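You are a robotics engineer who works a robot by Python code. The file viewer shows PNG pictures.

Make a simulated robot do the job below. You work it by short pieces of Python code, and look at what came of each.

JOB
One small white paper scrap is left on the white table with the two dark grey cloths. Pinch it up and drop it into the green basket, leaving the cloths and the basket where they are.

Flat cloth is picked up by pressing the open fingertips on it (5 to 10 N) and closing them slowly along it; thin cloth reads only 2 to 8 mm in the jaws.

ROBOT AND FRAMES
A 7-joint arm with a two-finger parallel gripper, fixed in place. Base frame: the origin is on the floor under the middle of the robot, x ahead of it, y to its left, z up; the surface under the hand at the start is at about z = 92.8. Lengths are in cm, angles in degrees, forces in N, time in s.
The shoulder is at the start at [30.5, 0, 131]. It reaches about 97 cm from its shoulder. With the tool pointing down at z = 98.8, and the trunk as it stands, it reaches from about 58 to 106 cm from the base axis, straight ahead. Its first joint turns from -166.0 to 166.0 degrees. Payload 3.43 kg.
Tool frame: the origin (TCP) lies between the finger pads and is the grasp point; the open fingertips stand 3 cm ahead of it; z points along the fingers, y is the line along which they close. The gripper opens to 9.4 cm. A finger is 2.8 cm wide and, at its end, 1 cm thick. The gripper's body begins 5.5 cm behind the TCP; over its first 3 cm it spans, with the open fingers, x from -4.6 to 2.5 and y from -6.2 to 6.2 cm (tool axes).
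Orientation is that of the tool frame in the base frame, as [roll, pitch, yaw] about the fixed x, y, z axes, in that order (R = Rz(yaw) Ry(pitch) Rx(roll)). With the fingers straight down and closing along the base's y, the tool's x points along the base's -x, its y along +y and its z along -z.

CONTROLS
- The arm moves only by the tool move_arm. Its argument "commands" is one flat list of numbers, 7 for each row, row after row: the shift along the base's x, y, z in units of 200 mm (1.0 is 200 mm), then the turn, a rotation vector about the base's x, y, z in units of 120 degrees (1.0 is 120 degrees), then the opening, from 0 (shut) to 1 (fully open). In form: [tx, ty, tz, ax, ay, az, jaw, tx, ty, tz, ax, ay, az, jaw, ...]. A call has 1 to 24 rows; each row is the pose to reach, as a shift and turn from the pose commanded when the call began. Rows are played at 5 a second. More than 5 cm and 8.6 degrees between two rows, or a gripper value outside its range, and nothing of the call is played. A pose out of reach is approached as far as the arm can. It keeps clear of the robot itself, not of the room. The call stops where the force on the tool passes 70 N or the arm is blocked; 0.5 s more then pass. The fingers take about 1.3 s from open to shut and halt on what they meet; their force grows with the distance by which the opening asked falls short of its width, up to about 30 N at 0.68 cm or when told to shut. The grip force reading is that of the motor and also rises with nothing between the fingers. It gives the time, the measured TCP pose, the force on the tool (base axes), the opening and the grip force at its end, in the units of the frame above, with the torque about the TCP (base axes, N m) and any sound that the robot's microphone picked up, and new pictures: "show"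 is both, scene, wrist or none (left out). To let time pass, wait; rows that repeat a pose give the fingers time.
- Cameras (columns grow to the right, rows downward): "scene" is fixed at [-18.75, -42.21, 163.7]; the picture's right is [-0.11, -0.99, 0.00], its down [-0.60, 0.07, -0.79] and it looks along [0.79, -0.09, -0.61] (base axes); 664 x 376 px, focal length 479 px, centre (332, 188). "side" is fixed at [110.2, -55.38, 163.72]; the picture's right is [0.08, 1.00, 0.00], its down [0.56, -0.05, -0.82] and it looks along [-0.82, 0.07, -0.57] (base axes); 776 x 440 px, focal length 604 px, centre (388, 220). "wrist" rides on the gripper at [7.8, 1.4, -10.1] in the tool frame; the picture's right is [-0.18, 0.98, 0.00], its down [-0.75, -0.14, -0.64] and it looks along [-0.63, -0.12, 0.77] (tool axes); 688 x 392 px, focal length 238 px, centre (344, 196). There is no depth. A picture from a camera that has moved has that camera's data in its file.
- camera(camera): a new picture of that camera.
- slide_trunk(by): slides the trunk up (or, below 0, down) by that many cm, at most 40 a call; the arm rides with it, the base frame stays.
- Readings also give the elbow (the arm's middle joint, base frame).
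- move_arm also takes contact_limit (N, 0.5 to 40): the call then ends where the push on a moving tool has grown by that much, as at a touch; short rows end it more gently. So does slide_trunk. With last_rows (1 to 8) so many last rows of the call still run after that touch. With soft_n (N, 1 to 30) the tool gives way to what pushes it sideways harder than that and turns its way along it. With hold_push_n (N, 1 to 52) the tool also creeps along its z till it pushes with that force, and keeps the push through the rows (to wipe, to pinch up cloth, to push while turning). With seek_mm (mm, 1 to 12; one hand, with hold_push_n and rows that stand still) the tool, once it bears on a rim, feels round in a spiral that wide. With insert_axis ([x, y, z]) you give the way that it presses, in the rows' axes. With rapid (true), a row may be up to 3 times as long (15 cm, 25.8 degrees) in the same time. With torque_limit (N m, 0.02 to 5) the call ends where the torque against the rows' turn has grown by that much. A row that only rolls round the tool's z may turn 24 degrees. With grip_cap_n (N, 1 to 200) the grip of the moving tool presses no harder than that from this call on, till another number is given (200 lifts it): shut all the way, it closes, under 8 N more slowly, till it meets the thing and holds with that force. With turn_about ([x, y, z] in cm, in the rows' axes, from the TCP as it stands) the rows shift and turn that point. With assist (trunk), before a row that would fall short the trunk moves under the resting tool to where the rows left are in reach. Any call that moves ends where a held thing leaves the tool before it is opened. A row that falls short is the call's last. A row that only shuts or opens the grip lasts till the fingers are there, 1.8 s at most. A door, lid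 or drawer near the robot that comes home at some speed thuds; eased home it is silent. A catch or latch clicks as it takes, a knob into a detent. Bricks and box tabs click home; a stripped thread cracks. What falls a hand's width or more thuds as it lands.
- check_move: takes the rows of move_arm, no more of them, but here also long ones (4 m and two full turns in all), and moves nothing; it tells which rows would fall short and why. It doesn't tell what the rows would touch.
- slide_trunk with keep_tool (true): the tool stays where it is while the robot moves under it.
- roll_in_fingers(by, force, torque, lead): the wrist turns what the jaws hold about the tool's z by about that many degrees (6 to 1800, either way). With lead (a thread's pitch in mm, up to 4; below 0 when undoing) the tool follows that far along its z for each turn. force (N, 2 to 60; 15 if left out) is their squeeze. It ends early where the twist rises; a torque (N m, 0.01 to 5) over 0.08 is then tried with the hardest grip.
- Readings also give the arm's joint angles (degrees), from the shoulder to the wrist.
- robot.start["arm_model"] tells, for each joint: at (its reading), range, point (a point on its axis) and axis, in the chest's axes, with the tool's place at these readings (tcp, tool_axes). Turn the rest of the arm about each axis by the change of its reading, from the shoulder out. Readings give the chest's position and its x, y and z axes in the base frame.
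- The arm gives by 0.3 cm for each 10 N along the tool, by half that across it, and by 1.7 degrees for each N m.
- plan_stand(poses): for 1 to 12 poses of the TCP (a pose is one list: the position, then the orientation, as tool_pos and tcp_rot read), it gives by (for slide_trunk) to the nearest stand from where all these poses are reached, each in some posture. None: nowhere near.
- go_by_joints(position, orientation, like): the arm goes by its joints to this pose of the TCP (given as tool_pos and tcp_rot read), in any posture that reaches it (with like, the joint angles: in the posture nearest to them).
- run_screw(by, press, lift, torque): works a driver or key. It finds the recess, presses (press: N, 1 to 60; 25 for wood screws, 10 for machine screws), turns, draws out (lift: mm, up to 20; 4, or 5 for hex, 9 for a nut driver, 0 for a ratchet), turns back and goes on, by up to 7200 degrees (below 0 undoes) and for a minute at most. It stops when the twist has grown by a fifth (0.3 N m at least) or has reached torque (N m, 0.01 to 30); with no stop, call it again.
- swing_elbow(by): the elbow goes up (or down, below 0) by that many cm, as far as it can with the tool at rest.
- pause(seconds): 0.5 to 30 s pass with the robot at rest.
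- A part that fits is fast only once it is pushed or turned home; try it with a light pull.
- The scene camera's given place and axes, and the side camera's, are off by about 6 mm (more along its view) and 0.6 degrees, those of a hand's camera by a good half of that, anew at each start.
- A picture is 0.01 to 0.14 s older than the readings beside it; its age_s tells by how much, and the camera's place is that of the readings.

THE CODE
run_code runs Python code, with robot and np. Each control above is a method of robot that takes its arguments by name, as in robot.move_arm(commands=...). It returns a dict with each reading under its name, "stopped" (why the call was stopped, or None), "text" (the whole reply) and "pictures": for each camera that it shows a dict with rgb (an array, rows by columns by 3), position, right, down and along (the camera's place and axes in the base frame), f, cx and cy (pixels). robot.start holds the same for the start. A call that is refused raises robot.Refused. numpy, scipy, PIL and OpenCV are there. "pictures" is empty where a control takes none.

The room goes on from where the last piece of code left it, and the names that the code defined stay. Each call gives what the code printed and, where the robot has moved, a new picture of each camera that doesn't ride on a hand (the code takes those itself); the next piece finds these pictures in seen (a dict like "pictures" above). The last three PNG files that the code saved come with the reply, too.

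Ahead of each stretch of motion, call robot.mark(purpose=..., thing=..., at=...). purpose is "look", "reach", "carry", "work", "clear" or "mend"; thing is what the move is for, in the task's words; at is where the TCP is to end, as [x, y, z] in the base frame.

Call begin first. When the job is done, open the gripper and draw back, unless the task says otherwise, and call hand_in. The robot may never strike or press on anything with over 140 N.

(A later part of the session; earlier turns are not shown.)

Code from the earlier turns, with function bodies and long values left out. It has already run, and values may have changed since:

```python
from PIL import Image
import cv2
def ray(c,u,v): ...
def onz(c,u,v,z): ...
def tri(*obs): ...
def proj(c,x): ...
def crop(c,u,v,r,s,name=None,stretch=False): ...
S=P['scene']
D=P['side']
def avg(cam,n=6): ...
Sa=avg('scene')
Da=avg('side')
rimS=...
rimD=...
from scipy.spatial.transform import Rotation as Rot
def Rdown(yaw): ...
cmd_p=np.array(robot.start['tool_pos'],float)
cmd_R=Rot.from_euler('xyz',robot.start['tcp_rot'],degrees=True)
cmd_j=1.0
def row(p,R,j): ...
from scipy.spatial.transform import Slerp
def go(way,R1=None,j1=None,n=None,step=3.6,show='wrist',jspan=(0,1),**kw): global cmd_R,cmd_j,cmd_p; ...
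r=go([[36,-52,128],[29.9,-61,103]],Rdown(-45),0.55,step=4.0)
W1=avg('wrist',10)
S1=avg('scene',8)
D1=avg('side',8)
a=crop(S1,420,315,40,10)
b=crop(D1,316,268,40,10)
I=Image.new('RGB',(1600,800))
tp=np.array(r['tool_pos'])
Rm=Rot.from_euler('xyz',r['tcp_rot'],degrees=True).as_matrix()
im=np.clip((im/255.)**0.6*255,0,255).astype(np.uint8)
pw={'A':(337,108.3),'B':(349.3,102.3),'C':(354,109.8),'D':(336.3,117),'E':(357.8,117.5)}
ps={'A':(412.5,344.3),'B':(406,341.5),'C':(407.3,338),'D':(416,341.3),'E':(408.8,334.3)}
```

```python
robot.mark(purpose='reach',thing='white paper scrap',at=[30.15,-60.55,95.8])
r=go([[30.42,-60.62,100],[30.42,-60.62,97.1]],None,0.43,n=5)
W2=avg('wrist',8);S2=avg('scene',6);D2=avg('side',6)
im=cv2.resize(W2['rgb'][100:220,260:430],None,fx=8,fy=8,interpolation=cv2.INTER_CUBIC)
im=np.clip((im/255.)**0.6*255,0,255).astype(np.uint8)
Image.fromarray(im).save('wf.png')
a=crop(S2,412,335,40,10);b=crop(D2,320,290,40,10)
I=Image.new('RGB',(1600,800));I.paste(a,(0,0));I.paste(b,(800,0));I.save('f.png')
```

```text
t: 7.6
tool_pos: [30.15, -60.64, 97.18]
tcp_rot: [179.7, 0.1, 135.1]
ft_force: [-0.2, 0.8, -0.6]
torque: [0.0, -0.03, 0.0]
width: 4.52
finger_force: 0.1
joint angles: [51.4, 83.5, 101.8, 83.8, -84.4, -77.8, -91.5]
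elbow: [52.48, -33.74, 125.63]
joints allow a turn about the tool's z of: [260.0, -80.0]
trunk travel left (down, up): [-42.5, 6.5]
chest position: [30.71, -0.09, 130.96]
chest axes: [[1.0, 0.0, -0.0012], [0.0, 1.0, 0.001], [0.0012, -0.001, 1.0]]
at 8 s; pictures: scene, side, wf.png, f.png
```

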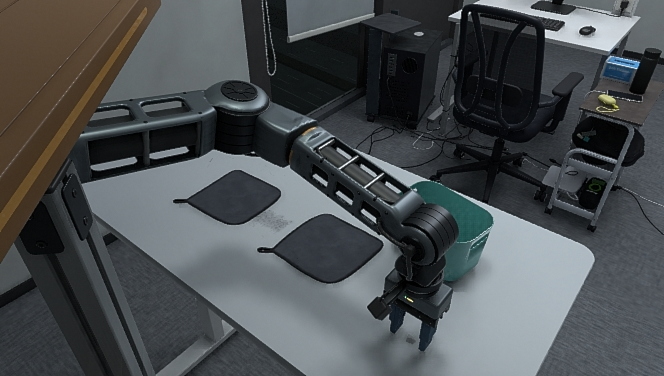

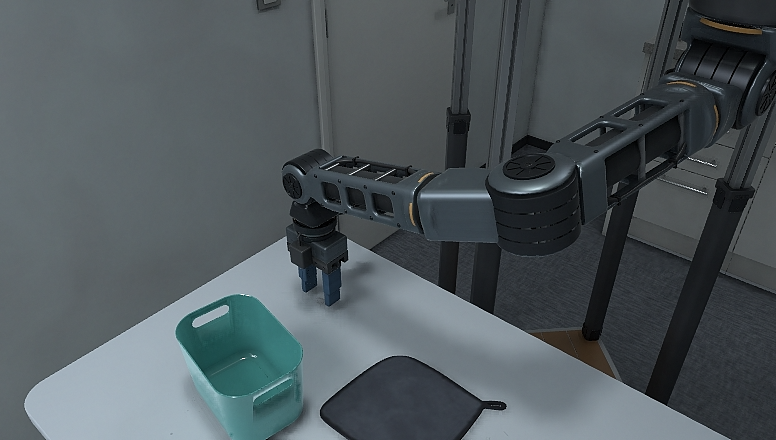

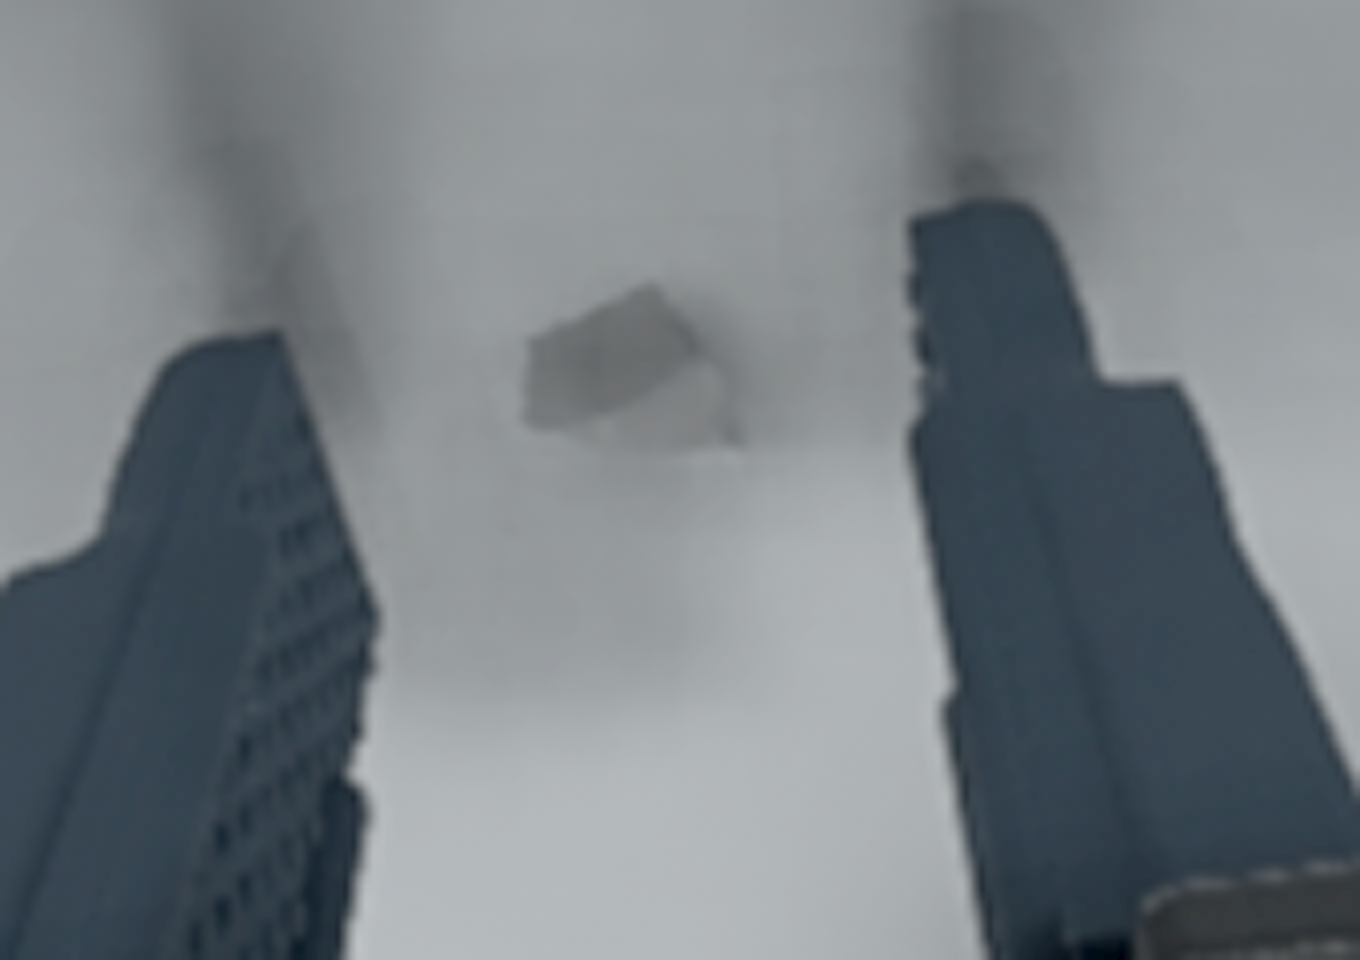

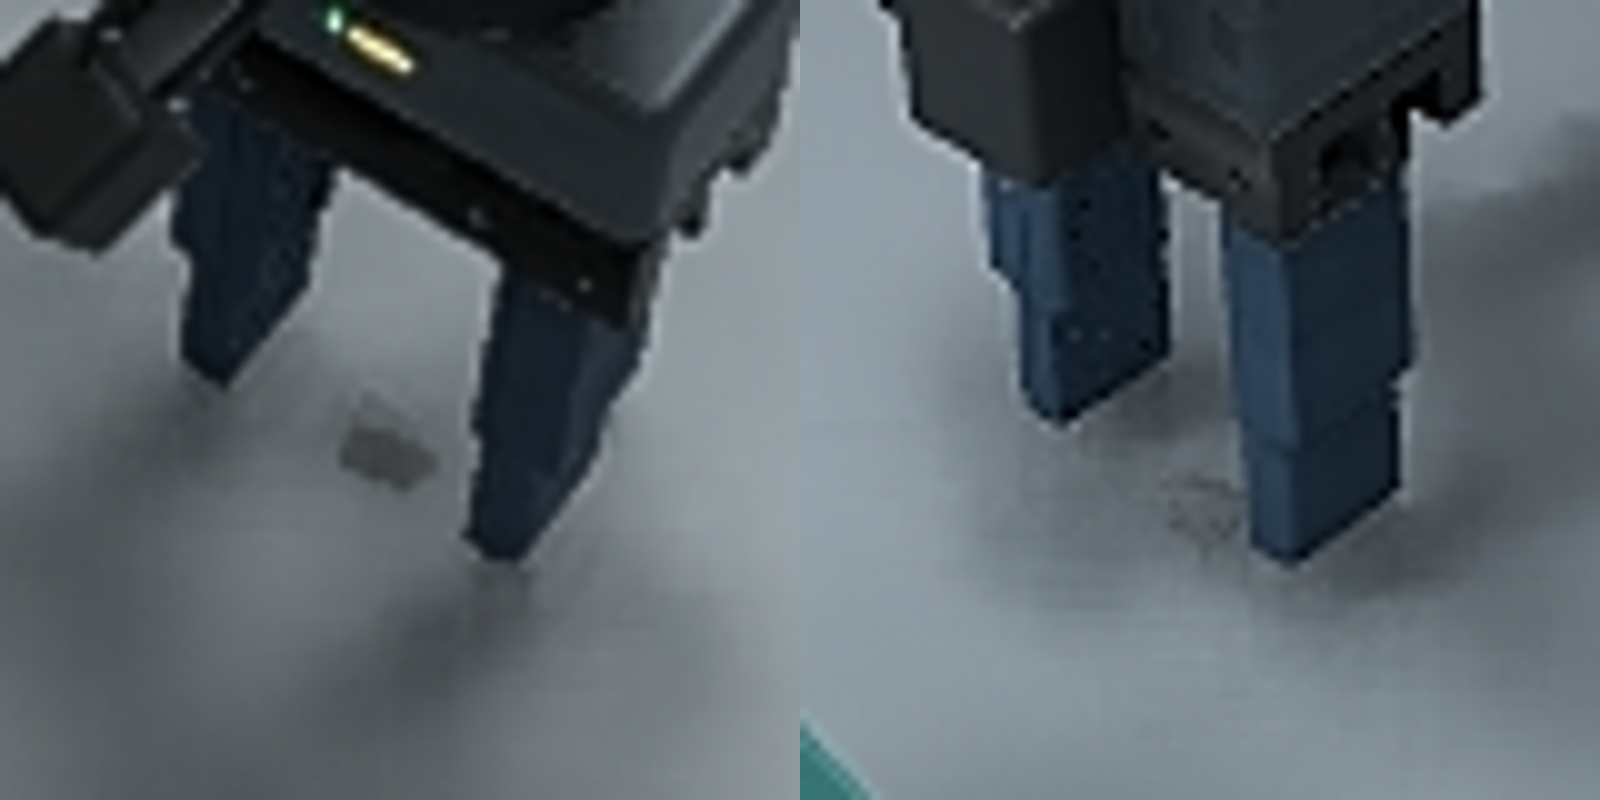

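```python
pw2={'A':(326.3,142.5),'B':(341.5,135.4),'C':(347.5,144.4),'D':(325.6,152.5),'E':(353.1,155.9)}
def shifted(c,r_):
    c=dict(c);c['position']=c['position']+0.45*c['right']+0.25*c['down'];return c
tp=np.array(r['tool_pos']);Rm=Rot.from_euler('xyz',r['tcp_rot'],degrees=True).as_matrix()
for k in pw:
    x,e=tri((shifted(W1,0),*pw[k]),(shifted(W2,0),*pw2[k]))
    print(k,x,e,(Rm.T@(x-tp)).round(2),(Rm.T@(onz(shifted(W2,0),*pw2[k],93)-tp)).round(2))
```

```text
A [ 29.53 -61.18  91.56] [0.01, 0.01] [ 0.07 -0.85  5.62] [ 0.78 -0.58  4.18]
B [ 30.14 -60.11  91.53] [0.01, 0.01] [0.39 0.34 5.65] [1.08 0.49 4.18]
C [ 30.83 -60.36  91.73] [0.0, 0.0] [-0.27  0.65  5.45] [0.38 0.76 4.18]
D [ 29.9  -61.87  91.62] [0.01, 0.01] [-0.68 -1.08  5.56] [ 0.06 -0.8   4.18]
E [ 31.25 -60.38  92.91] [0.04, 0.04] [-0.59  0.94  4.28] [-0.54  0.98  4.19]
at 8 s; pictures: none, as the robot has not moved
```

```python
rows=[]
dz=np.cumsum([0.3,0.3,0.25,0.2]+[0.15]*14)
for d in dz: rows+=row(cmd_p+[0,0,-d],cmd_R,cmd_j)
r=robot.move_arm(commands=[float(x) for x in rows],contact_limit=2.5,show='wrist')
print(r['text'])
W3=avg('wrist',8)
im=cv2.resize(W3['rgb'][100:220,260:430],None,fx=8,fy=8,interpolation=cv2.INTER_CUBIC)
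im=np.clip((im/255.)**0.6*255,0,255).astype(np.uint8)
Image.fromarray(im).save('wf.png')
```

```text
t: 9.8
tool_pos: [30.11, -60.57, 95.84]
tcp_rot: [179.8, 0.2, 135.1]
ft_force: [0.0, -0.8, 0.7]
torque: [-0.02, 0.02, -0.01]
width: 4.07
finger_force: 0.1
joint angles: [51.5, 82.3, 102.2, 83.1, -83.4, -77.3, -91.2]
elbow: [51.98, -33.5, 124.64]
joints allow a turn about the tool's z of: [260.0, -80.0]
trunk travel left (down, up): [-42.6, 6.4]
chest position: [30.71, -0.09, 130.96]
chest axes: [[1.0, 0.0, -0.0012], [0.0, 1.0, 0.001], [0.0012, -0.001, 1.0]]
stopped in row 9: the force on the tool changed by as much as was asked; the commanded pose now lies on the row's line, as far along as the tool got
at 10 s; pictures: scene, side, wf.png
```

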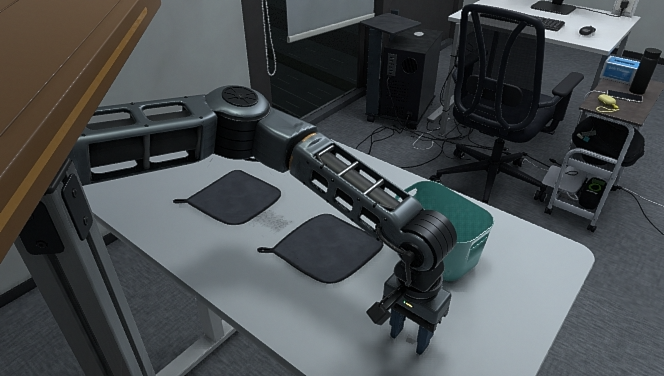

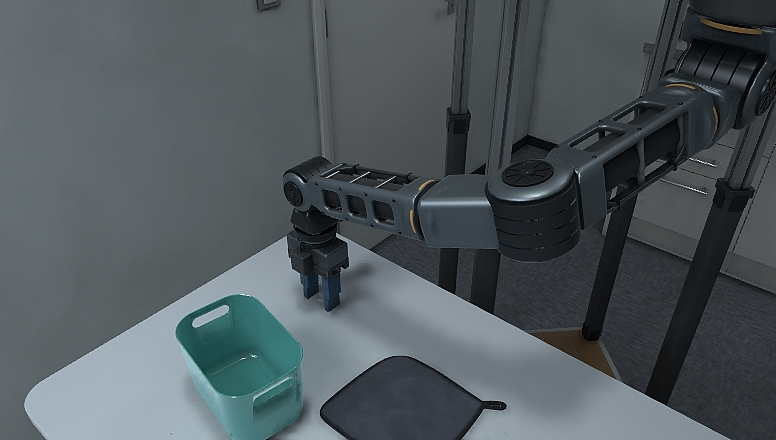

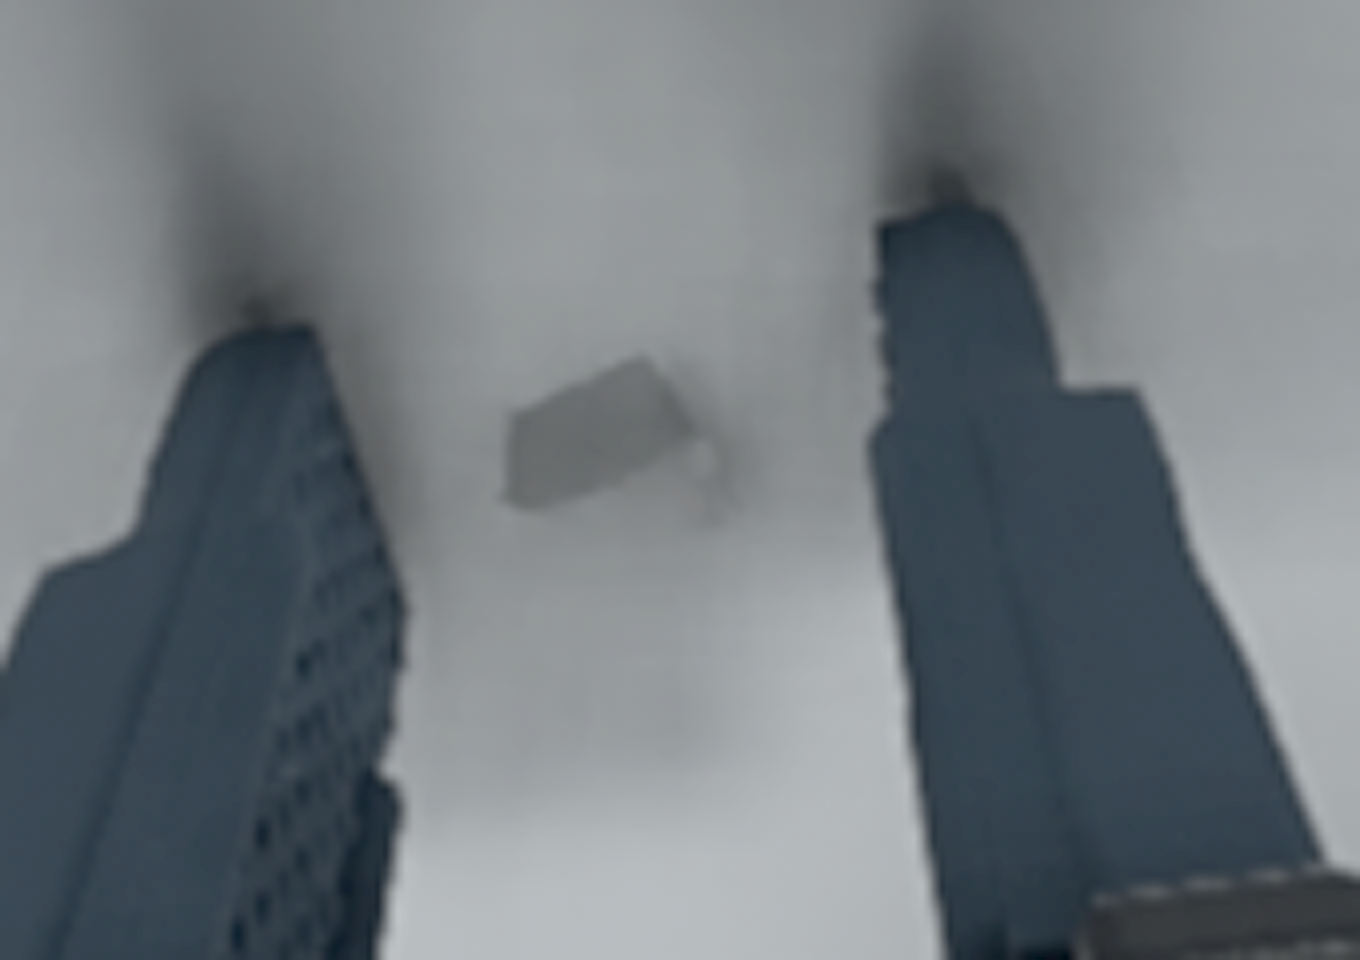

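```python
cmd_p=np.array([30.42,-60.62,95.78])
robot.mark(purpose='reach',thing='white paper scrap',at=[30.11,-60.57,95.85])
rows=[]
for j in [0.33,0.23,0.13,0.0,0.0]: rows+=[0,0,0.03/20,0,0,0,j]
r=robot.move_arm(commands=rows,grip_cap_n=7,show='wrist');cmd_j=0.0;cmd_p=cmd_p+[0,0,0.03]
print(r['text'])
def wz(name='wf.png'):
    Wx=avg('wrist',6)
    im=cv2.resize(Wx['rgb'][100:220,260:430],None,fx=8,fy=8,interpolation=cv2.INTER_CUBIC)
    im=np.clip((im/255.)**0.6*255,0,255).astype(np.uint8)
    Image.fromarray(im).save(name);return Wx
W4=wz()
```

```text
t: 12.9
tool_pos: [30.07, -60.52, 95.88]
tcp_rot: [-179.7, 0.2, 135.2]
ft_force: [-0.3, 0.9, 0.3]
mean force: [0.04, -0.01, 0.09]
torque: [-0.01, -0.03, 0.03]
width: 0.01
finger_force: 11.3
joint angles: [51.3, 82.1, 101.9, 83.3, -83.1, -77.1, -91.3]
elbow: [52.07, -33.58, 124.89]
joints allow a turn about the tool's z of: [260.0, -80.0]
trunk travel left (down, up): [-42.6, 6.4]
chest position: [30.71, -0.09, 130.96]
chest axes: [[1.0, 0.0, -0.0012], [0.0, 1.0, 0.001], [0.0012, -0.001, 1.0]]
at 13 s; pictures: scene, side, wf.png
```

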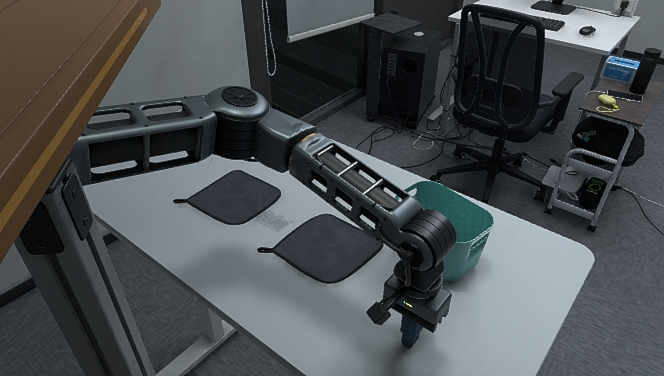

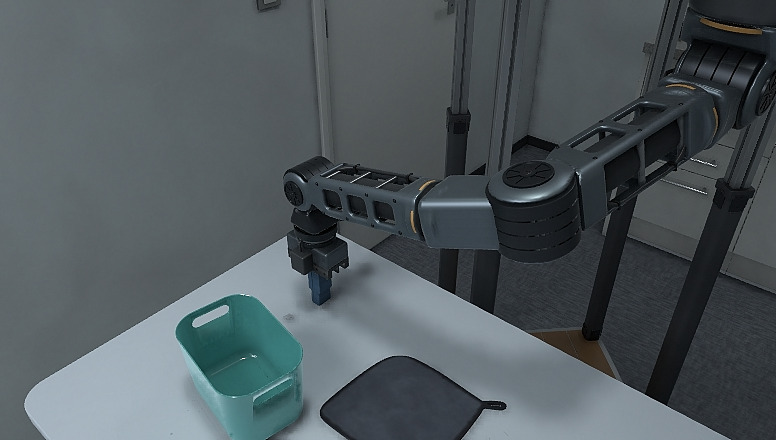

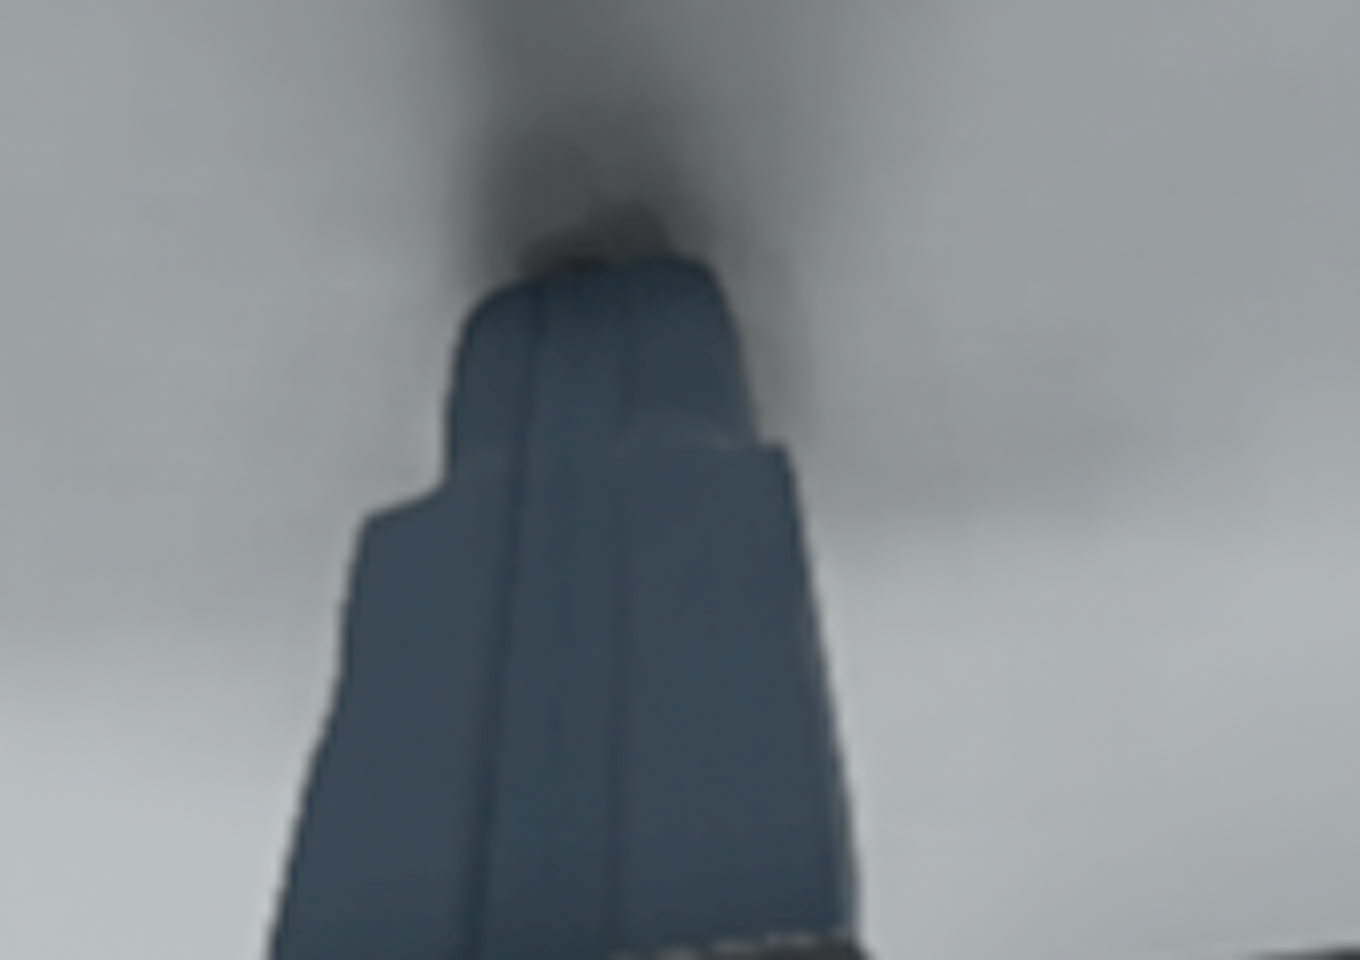

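```python
S4=avg('scene',10);D4=avg('side',10)
a=crop(S4,440,310,50,8);b=crop(D4,295,315,25,16,stretch=False)
I=Image.new('RGB',(1600,800));I.paste(a,(0,0));I.paste(b,(800,0));I.save('f.png')
Image.fromarray(W4['rgb']).resize((1376,784),Image.LANCZOS).save('w1.png')
x=onz(D4,289-1,317-2.5,93.0);print(x,proj(S4,x),proj(W4,x))
crop(D4,289,317,12,33,'c.png',stretch=True)
```

```text
[ 34.01194498 -66.00302856  93.        ] (np.float64(430.28256489190915), np.float64(313.71141554693077)) (np.float64(345.5547084871155), np.float64(232.2849528207157))
at 13 s; pictures: f.png, w1.png, c.png
```

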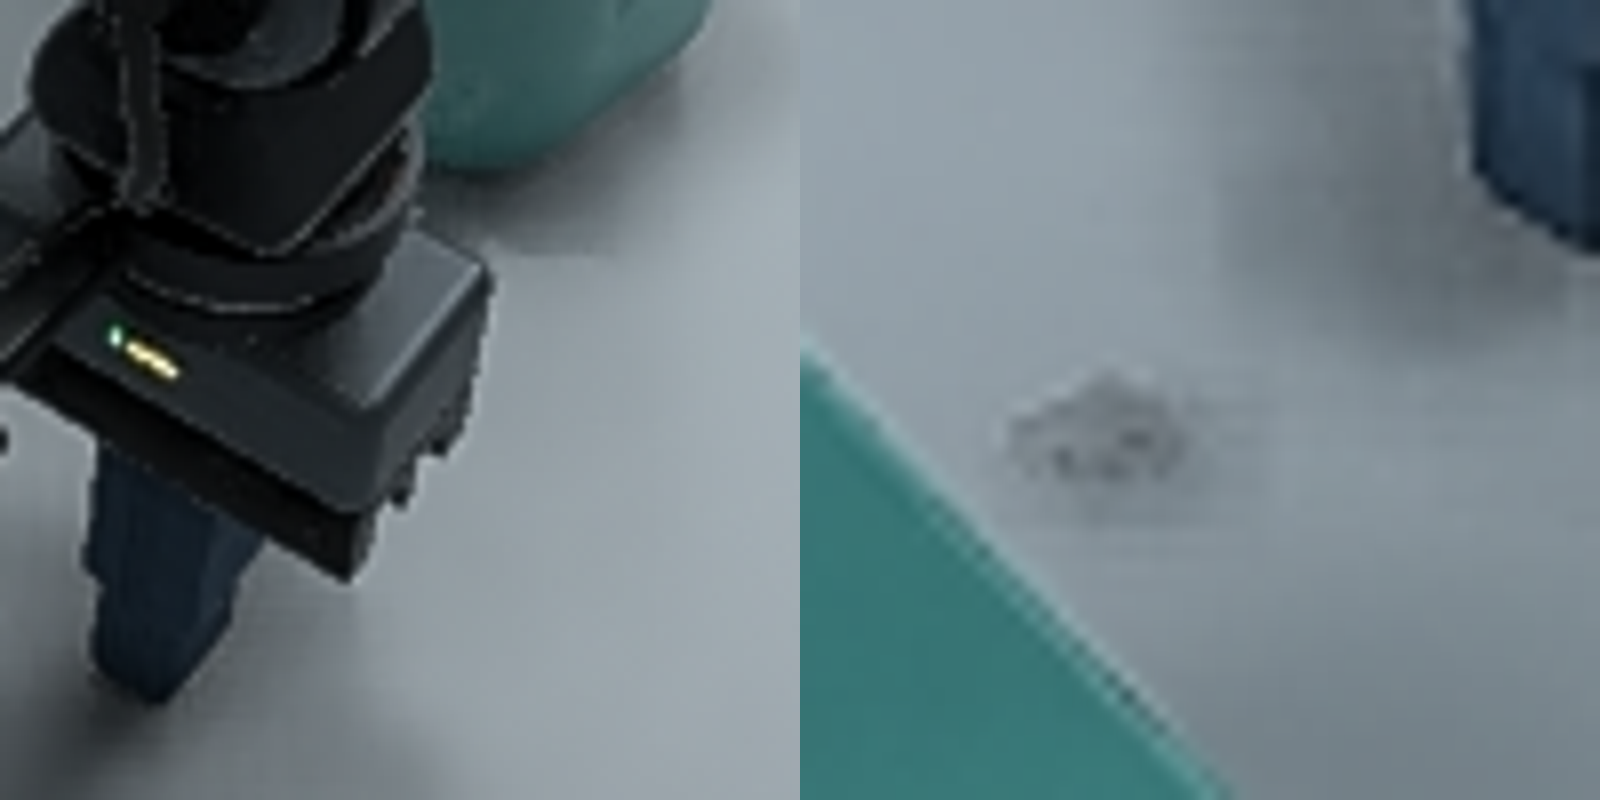

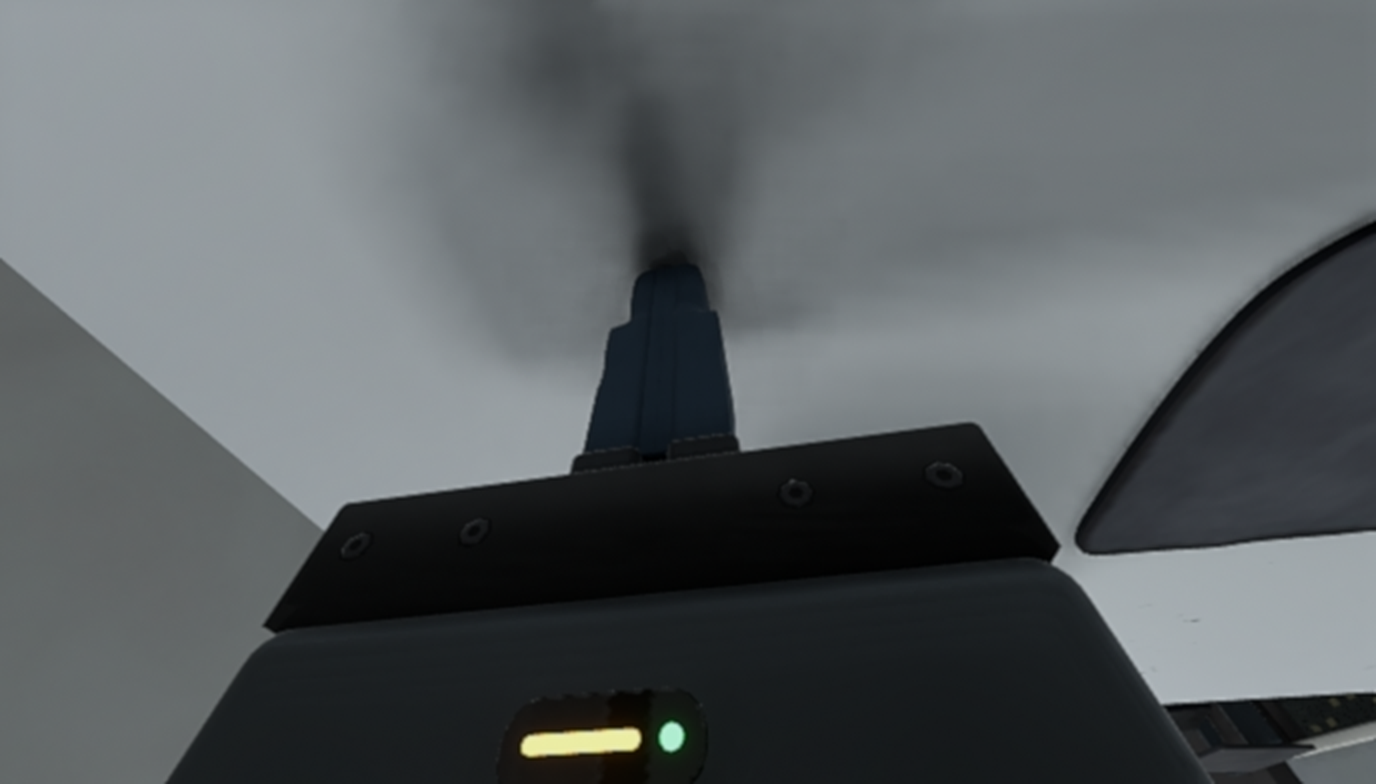

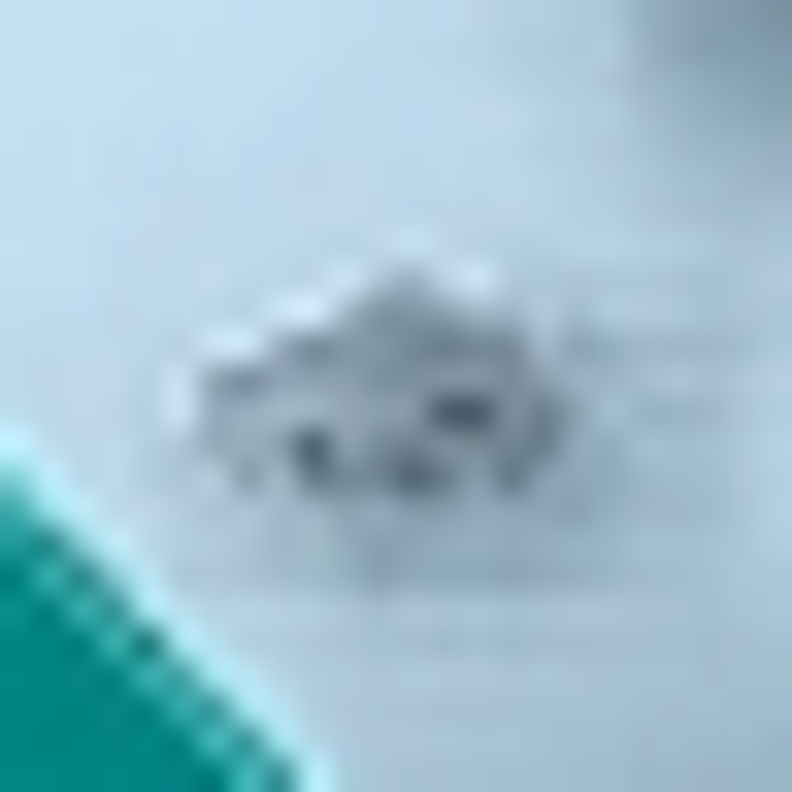

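```python
for z in [104,104.5,105]:
    A=np.array([onz(S,u-5.5,v-4.5,z) for u,v in rimS]);B=np.array([onz(D,u-1,v-2.5,z) for u,v in rimD])
    print(z,((A.min(0)+A.max(0))/2).round(1),((B.min(0)+B.max(0))/2).round(1))
rim=np.array([onz(D,u-1,v-2.5,104.5) for u,v in rimD]);print(rim[:,:2].round(1).tolist())
print(np.array([onz(S,u-5.5,v-4.5,104.5) for u,v in rimS])[:,:2].round(1).tolist())
def enh(c,u,v,r,s,lo=None,hi=None):
    g=c['rgb'][v-r:v+r,u-r:u+r].astype(np.float32)
    g=cv2.resize(g,None,fx=s,fy=s,interpolation=cv2.INTER_LANCZOS4)
    lo=np.percentile(g,0.5,axis=(0,1));hi=np.percentile(g,99.5,axis=(0,1))
    return Image.fromarray(np.clip((g-lo)/(hi-lo)*255,0,255).astype(np.uint8))
I=Image.new('RGB',(1800,1200))
I.paste(enh(W1,346,112,15,20),(0,0));I.paste(enh(W2,339,146,20,15),(600,0));I.paste(enh(W3,337,156,20,15),(1200,0))
I.paste(enh(Sa,410,339,10,30),(0,600));I.paste(enh(Da,321,301,10,30),(600,600));I.paste(enh(D1,321,301,10,30),(1200,600))
I.save('c.png')
```

```text
104 [ 51.2 -70.8 104. ] [ 50.  -70.9 104. ]
104.5 [ 50.6 -70.6 104.5] [ 50.5 -70.8 104.5]
105 [ 50.  -70.3 105. ] [ 51.  -70.7 105. ]
[[48.1, -79.6], [45.8, -79.5], [44.1, -78.1], [41.2, -73.5], [40.9, -71.5], [42.2, -69.3], [47.7, -65.4], [51.9, -62.5], [54.0, -62.1], [56.3, -62.9], [58.1, -65.3], [60.0, -68.5], [60.0, -70.4], [59.0, -72.3], [53.9, -75.8], [50.3, -78.6]]
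[[54.5, -61.9], [56.6, -63.1], [59.8, -67.6], [60.1, -70.2], [58.6, -72.3], [53.4, -76.3], [49.7, -78.7], [46.4, -79.2], [44.2, -77.7], [41.7, -73.6], [41.1, -71.3], [42.2, -68.8], [47.5, -65.3], [51.8, -62.4]]
at 13 s; pictures: c.png
```

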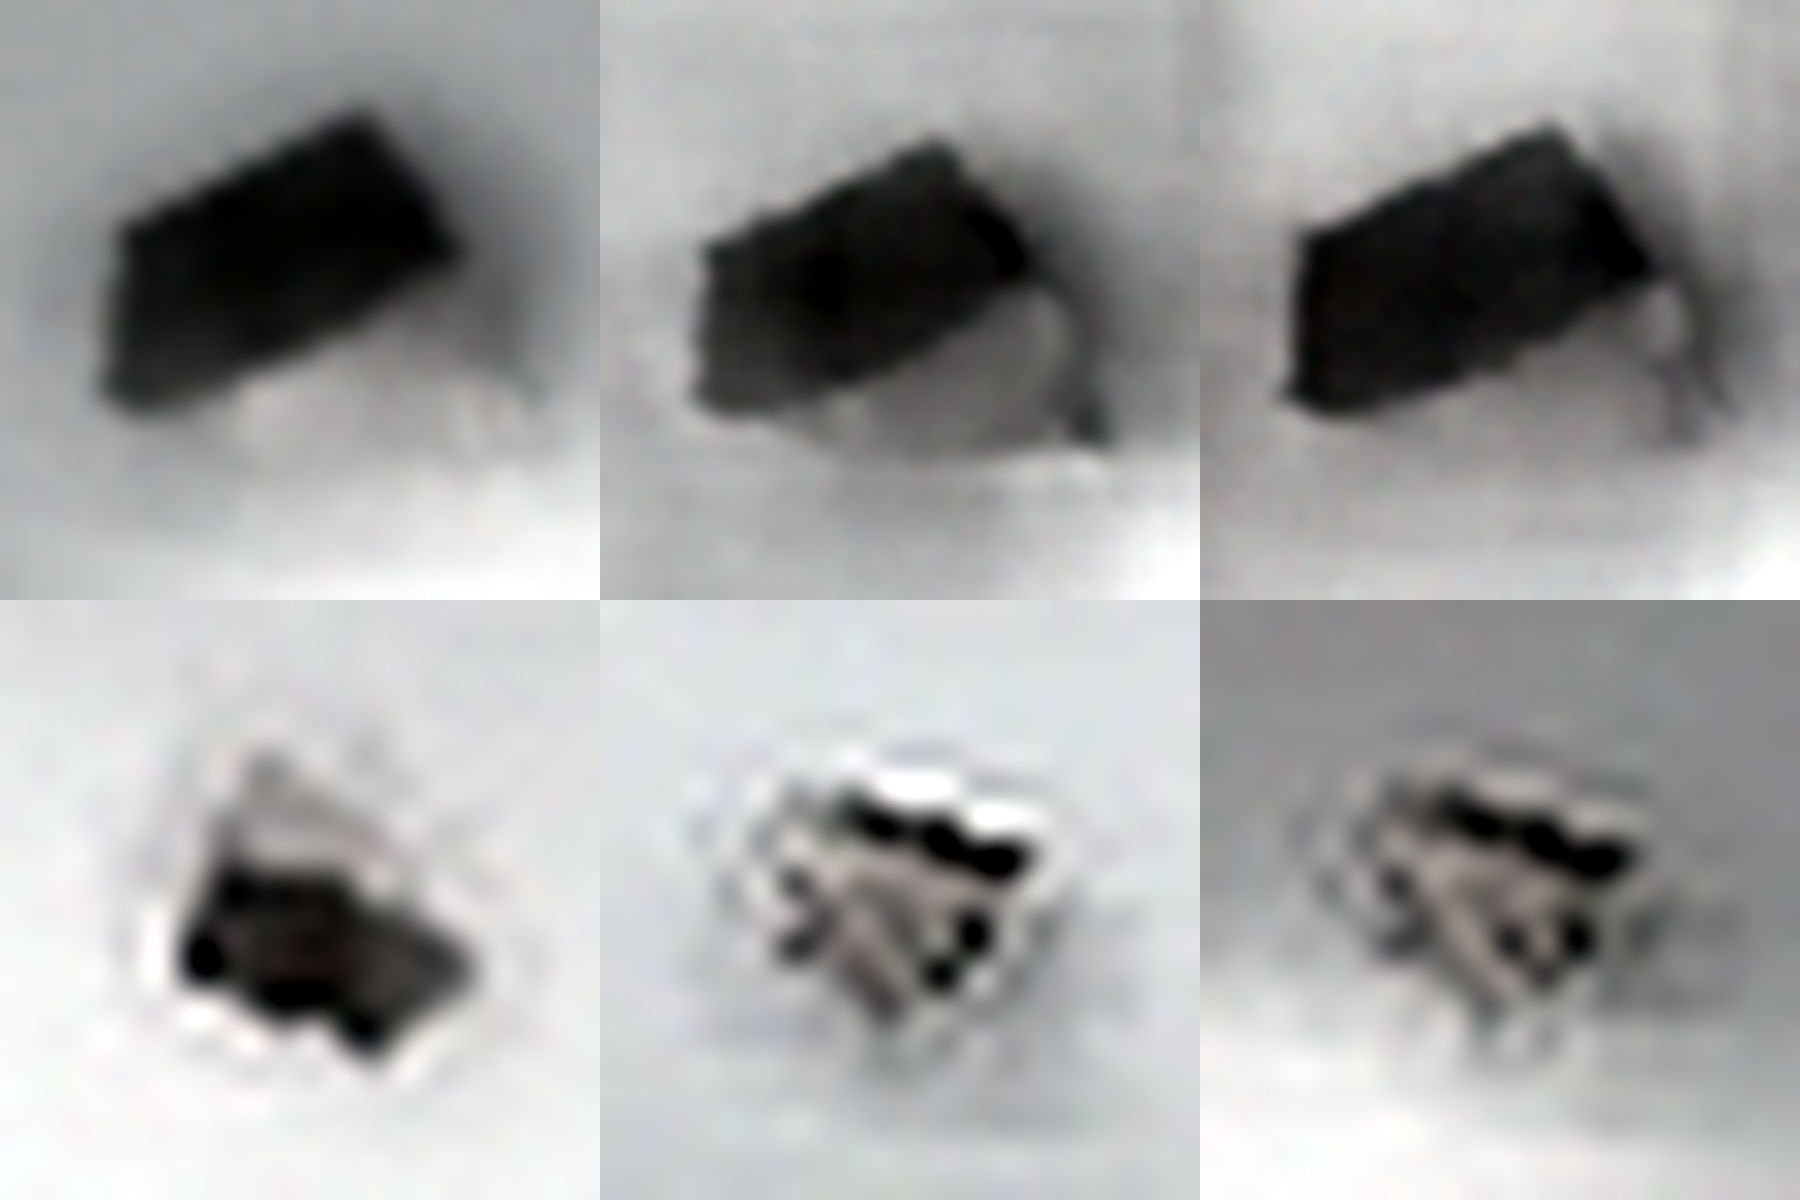

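```python
robot.mark(purpose='mend',thing='white paper scrap',at=[34.0,-66.0,98.3])
r=go([[30.42,-60.62,100],[34.3,-66.08,100],[34.3,-66.08,98.25]],None,0.45,n=8,jspan=(0,0.4))
W5=avg('wrist',10);S5=avg('scene',8);D5=avg('side',8)
im=cv2.resize(W5['rgb'][100:220,260:430],None,fx=8,fy=8,interpolation=cv2.INTER_CUBIC)
im=np.clip((im/255.)**0.6*255,0,255).astype(np.uint8)
Image.fromarray(im).save('wf.png')
a=crop(S5,435,315,40,10);b=crop(D5,290,300,40,10)
I=Image.new('RGB',(1600,800));I.paste(a,(0,0));I.paste(b,(800,0));I.save('f.png')
```

```text
t: 14.8
tool_pos: [34.24, -66.09, 98.28]
tcp_rot: [180.0, 0.2, 135.1]
ft_force: [0.1, -0.3, 0.5]
torque: [-0.04, 0.0, -0.01]
width: 4.18
finger_force: 0.0
joint angles: [54.5, 83.1, 98.9, 69.1, -86.3, -79.2, -79.6]
elbow: [50.38, -34.65, 125.63]
joints allow a turn about the tool's z of: [250.0, -90.0]
trunk travel left (down, up): [-42.6, 6.4]
chest position: [30.67, -0.14, 131.04]
chest axes: [[1.0, 0.0, -0.0013], [0.0, 1.0, 0.0011], [0.0013, -0.0011, 1.0]]
at 15 s; pictures: scene, side, wf.png, f.png
```

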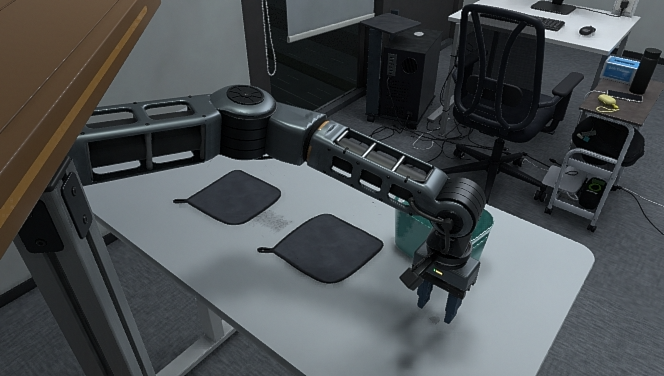

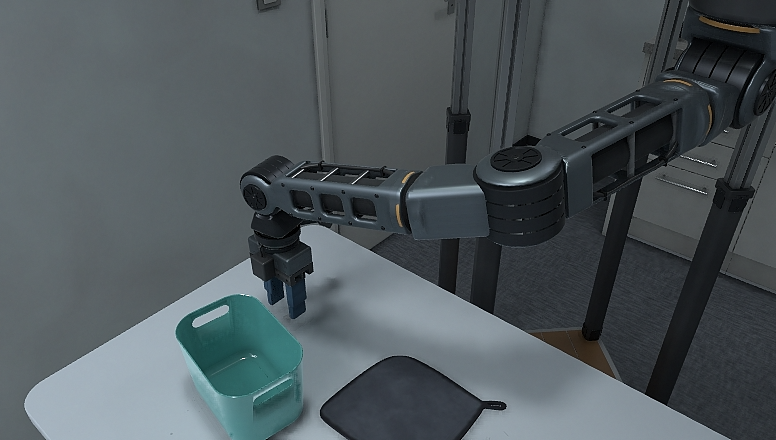

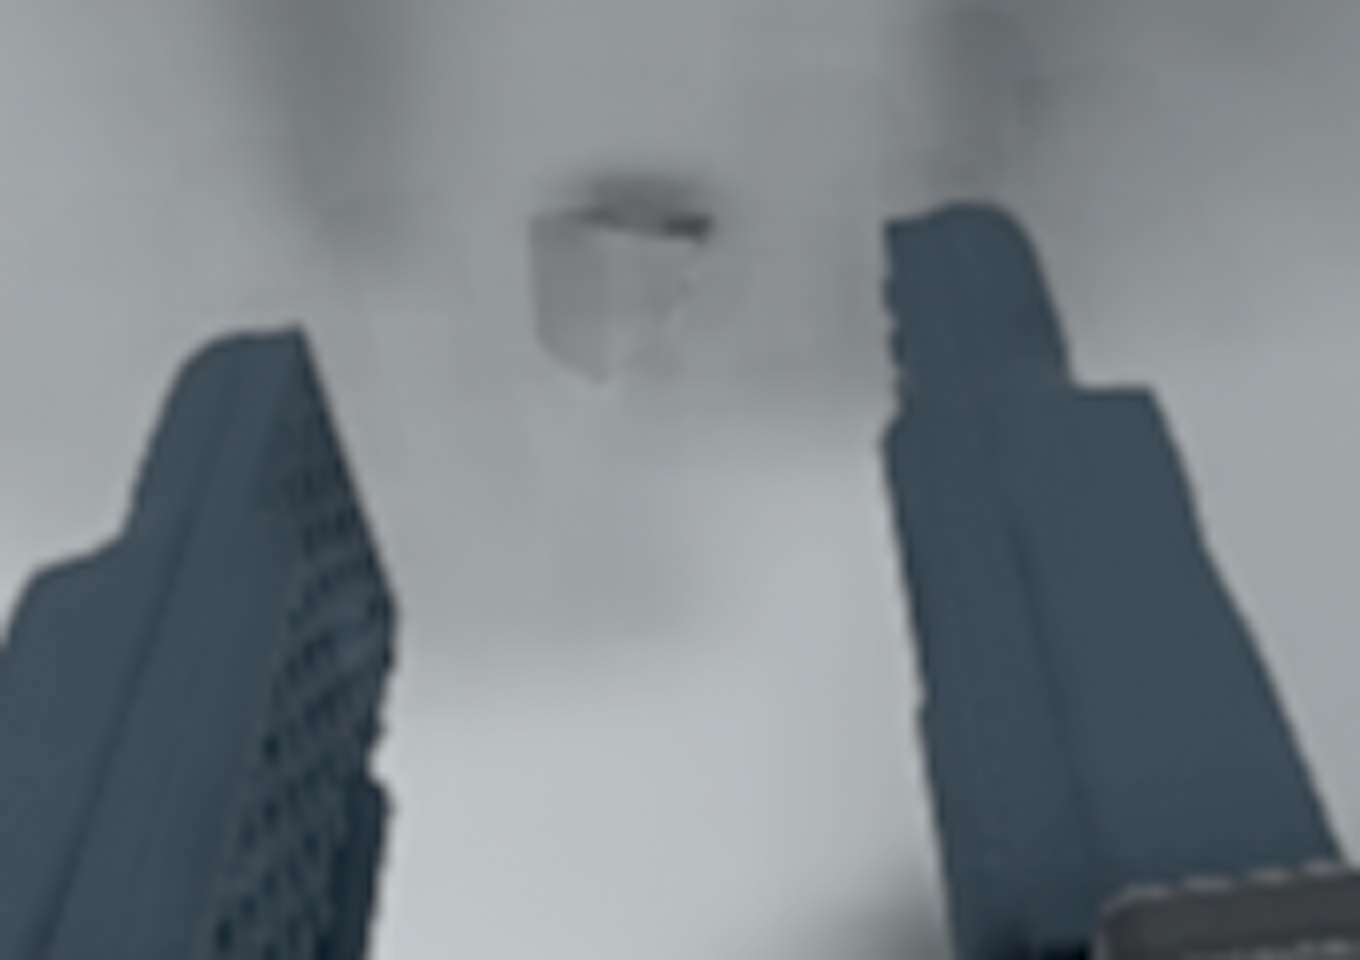

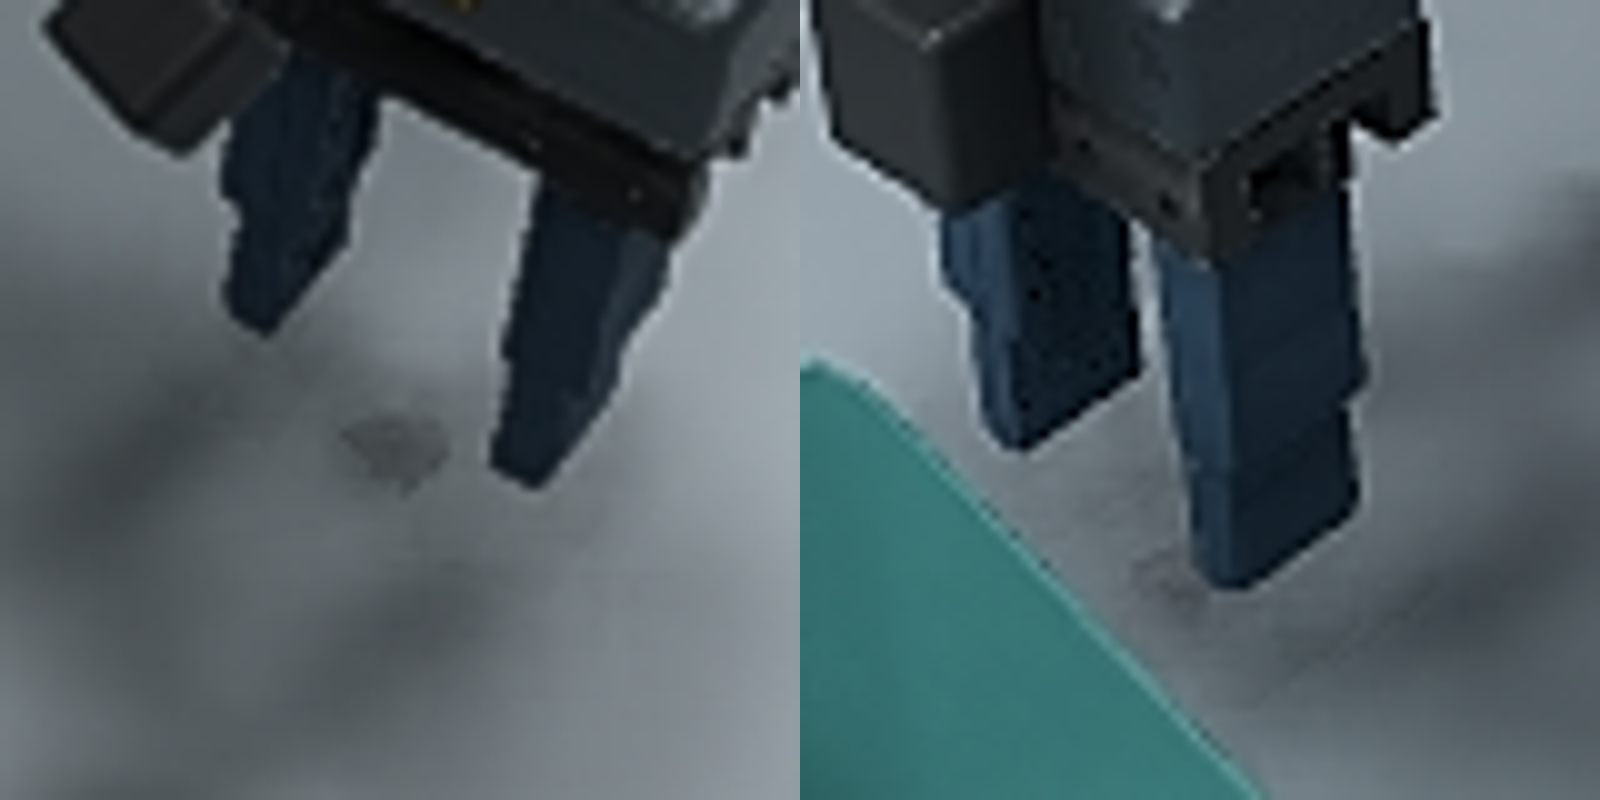

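```python
W5=avg('wrist',30);S5=avg('scene',20)
I=Image.new('RGB',(1600,800))
I.paste(enh(W5,337,135,20,20),(0,0));I.paste(enh(S5,434,320,8,50),(800,0));I.save('c.png')
def rect(c,r_,z,name,half=2.0,s=200):
    tp=np.array(r_['tool_pos']);Rm=Rot.from_euler('xyz',r_['tcp_rot'],degrees=True).as_matrix()
    g=np.arange(-half,half,1/s);Y,X=np.meshgrid(g,-g)
    Pw=tp[None,None]+X[...,None]*Rm[:,0]+Y[...,None]*Rm[:,1];Pw[...,2]=z
    d=Pw-c['position'];zz=d@c['along']
    u=c['cx']+c['f']*(d@c['right'])/zz;v=c['cy']+c['f']*(d@c['down'])/zz
    im=cv2.remap(c['rgb'].astype(np.float32),(u-.5).astype(np.float32),(v-.5).astype(np.float32),cv2.INTER_CUBIC)
    m=im[100:-100,150:-150];lo=np.percentile(m,.5,axis=(0,1));hi=np.percentile(m,99.5,axis=(0,1))
    im=np.clip((im-lo)/(hi-lo)*255,0,255).astype(np.uint8).copy()
    for k in range(0,im.shape[0],100):
        for l in range(0,im.shape[0],100): cv2.circle(im,(k,l),2,(255,0,0),-1)
    return Image.fromarray(im)
r5=r
r3={'tool_pos':[30.11,-60.57,95.84],'tcp_rot':[179.8,0.2,135.1]}
I=Image.new('RGB',(1600,800));I.paste(rect(shifted(W5,0),r5,93.0,''),(0,0));I.paste(rect(shifted(W3,0),r3,93.0,''),(800,0));I.save('rect.png')
```

```text
at 15 s; pictures: c.png, rect.png
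```

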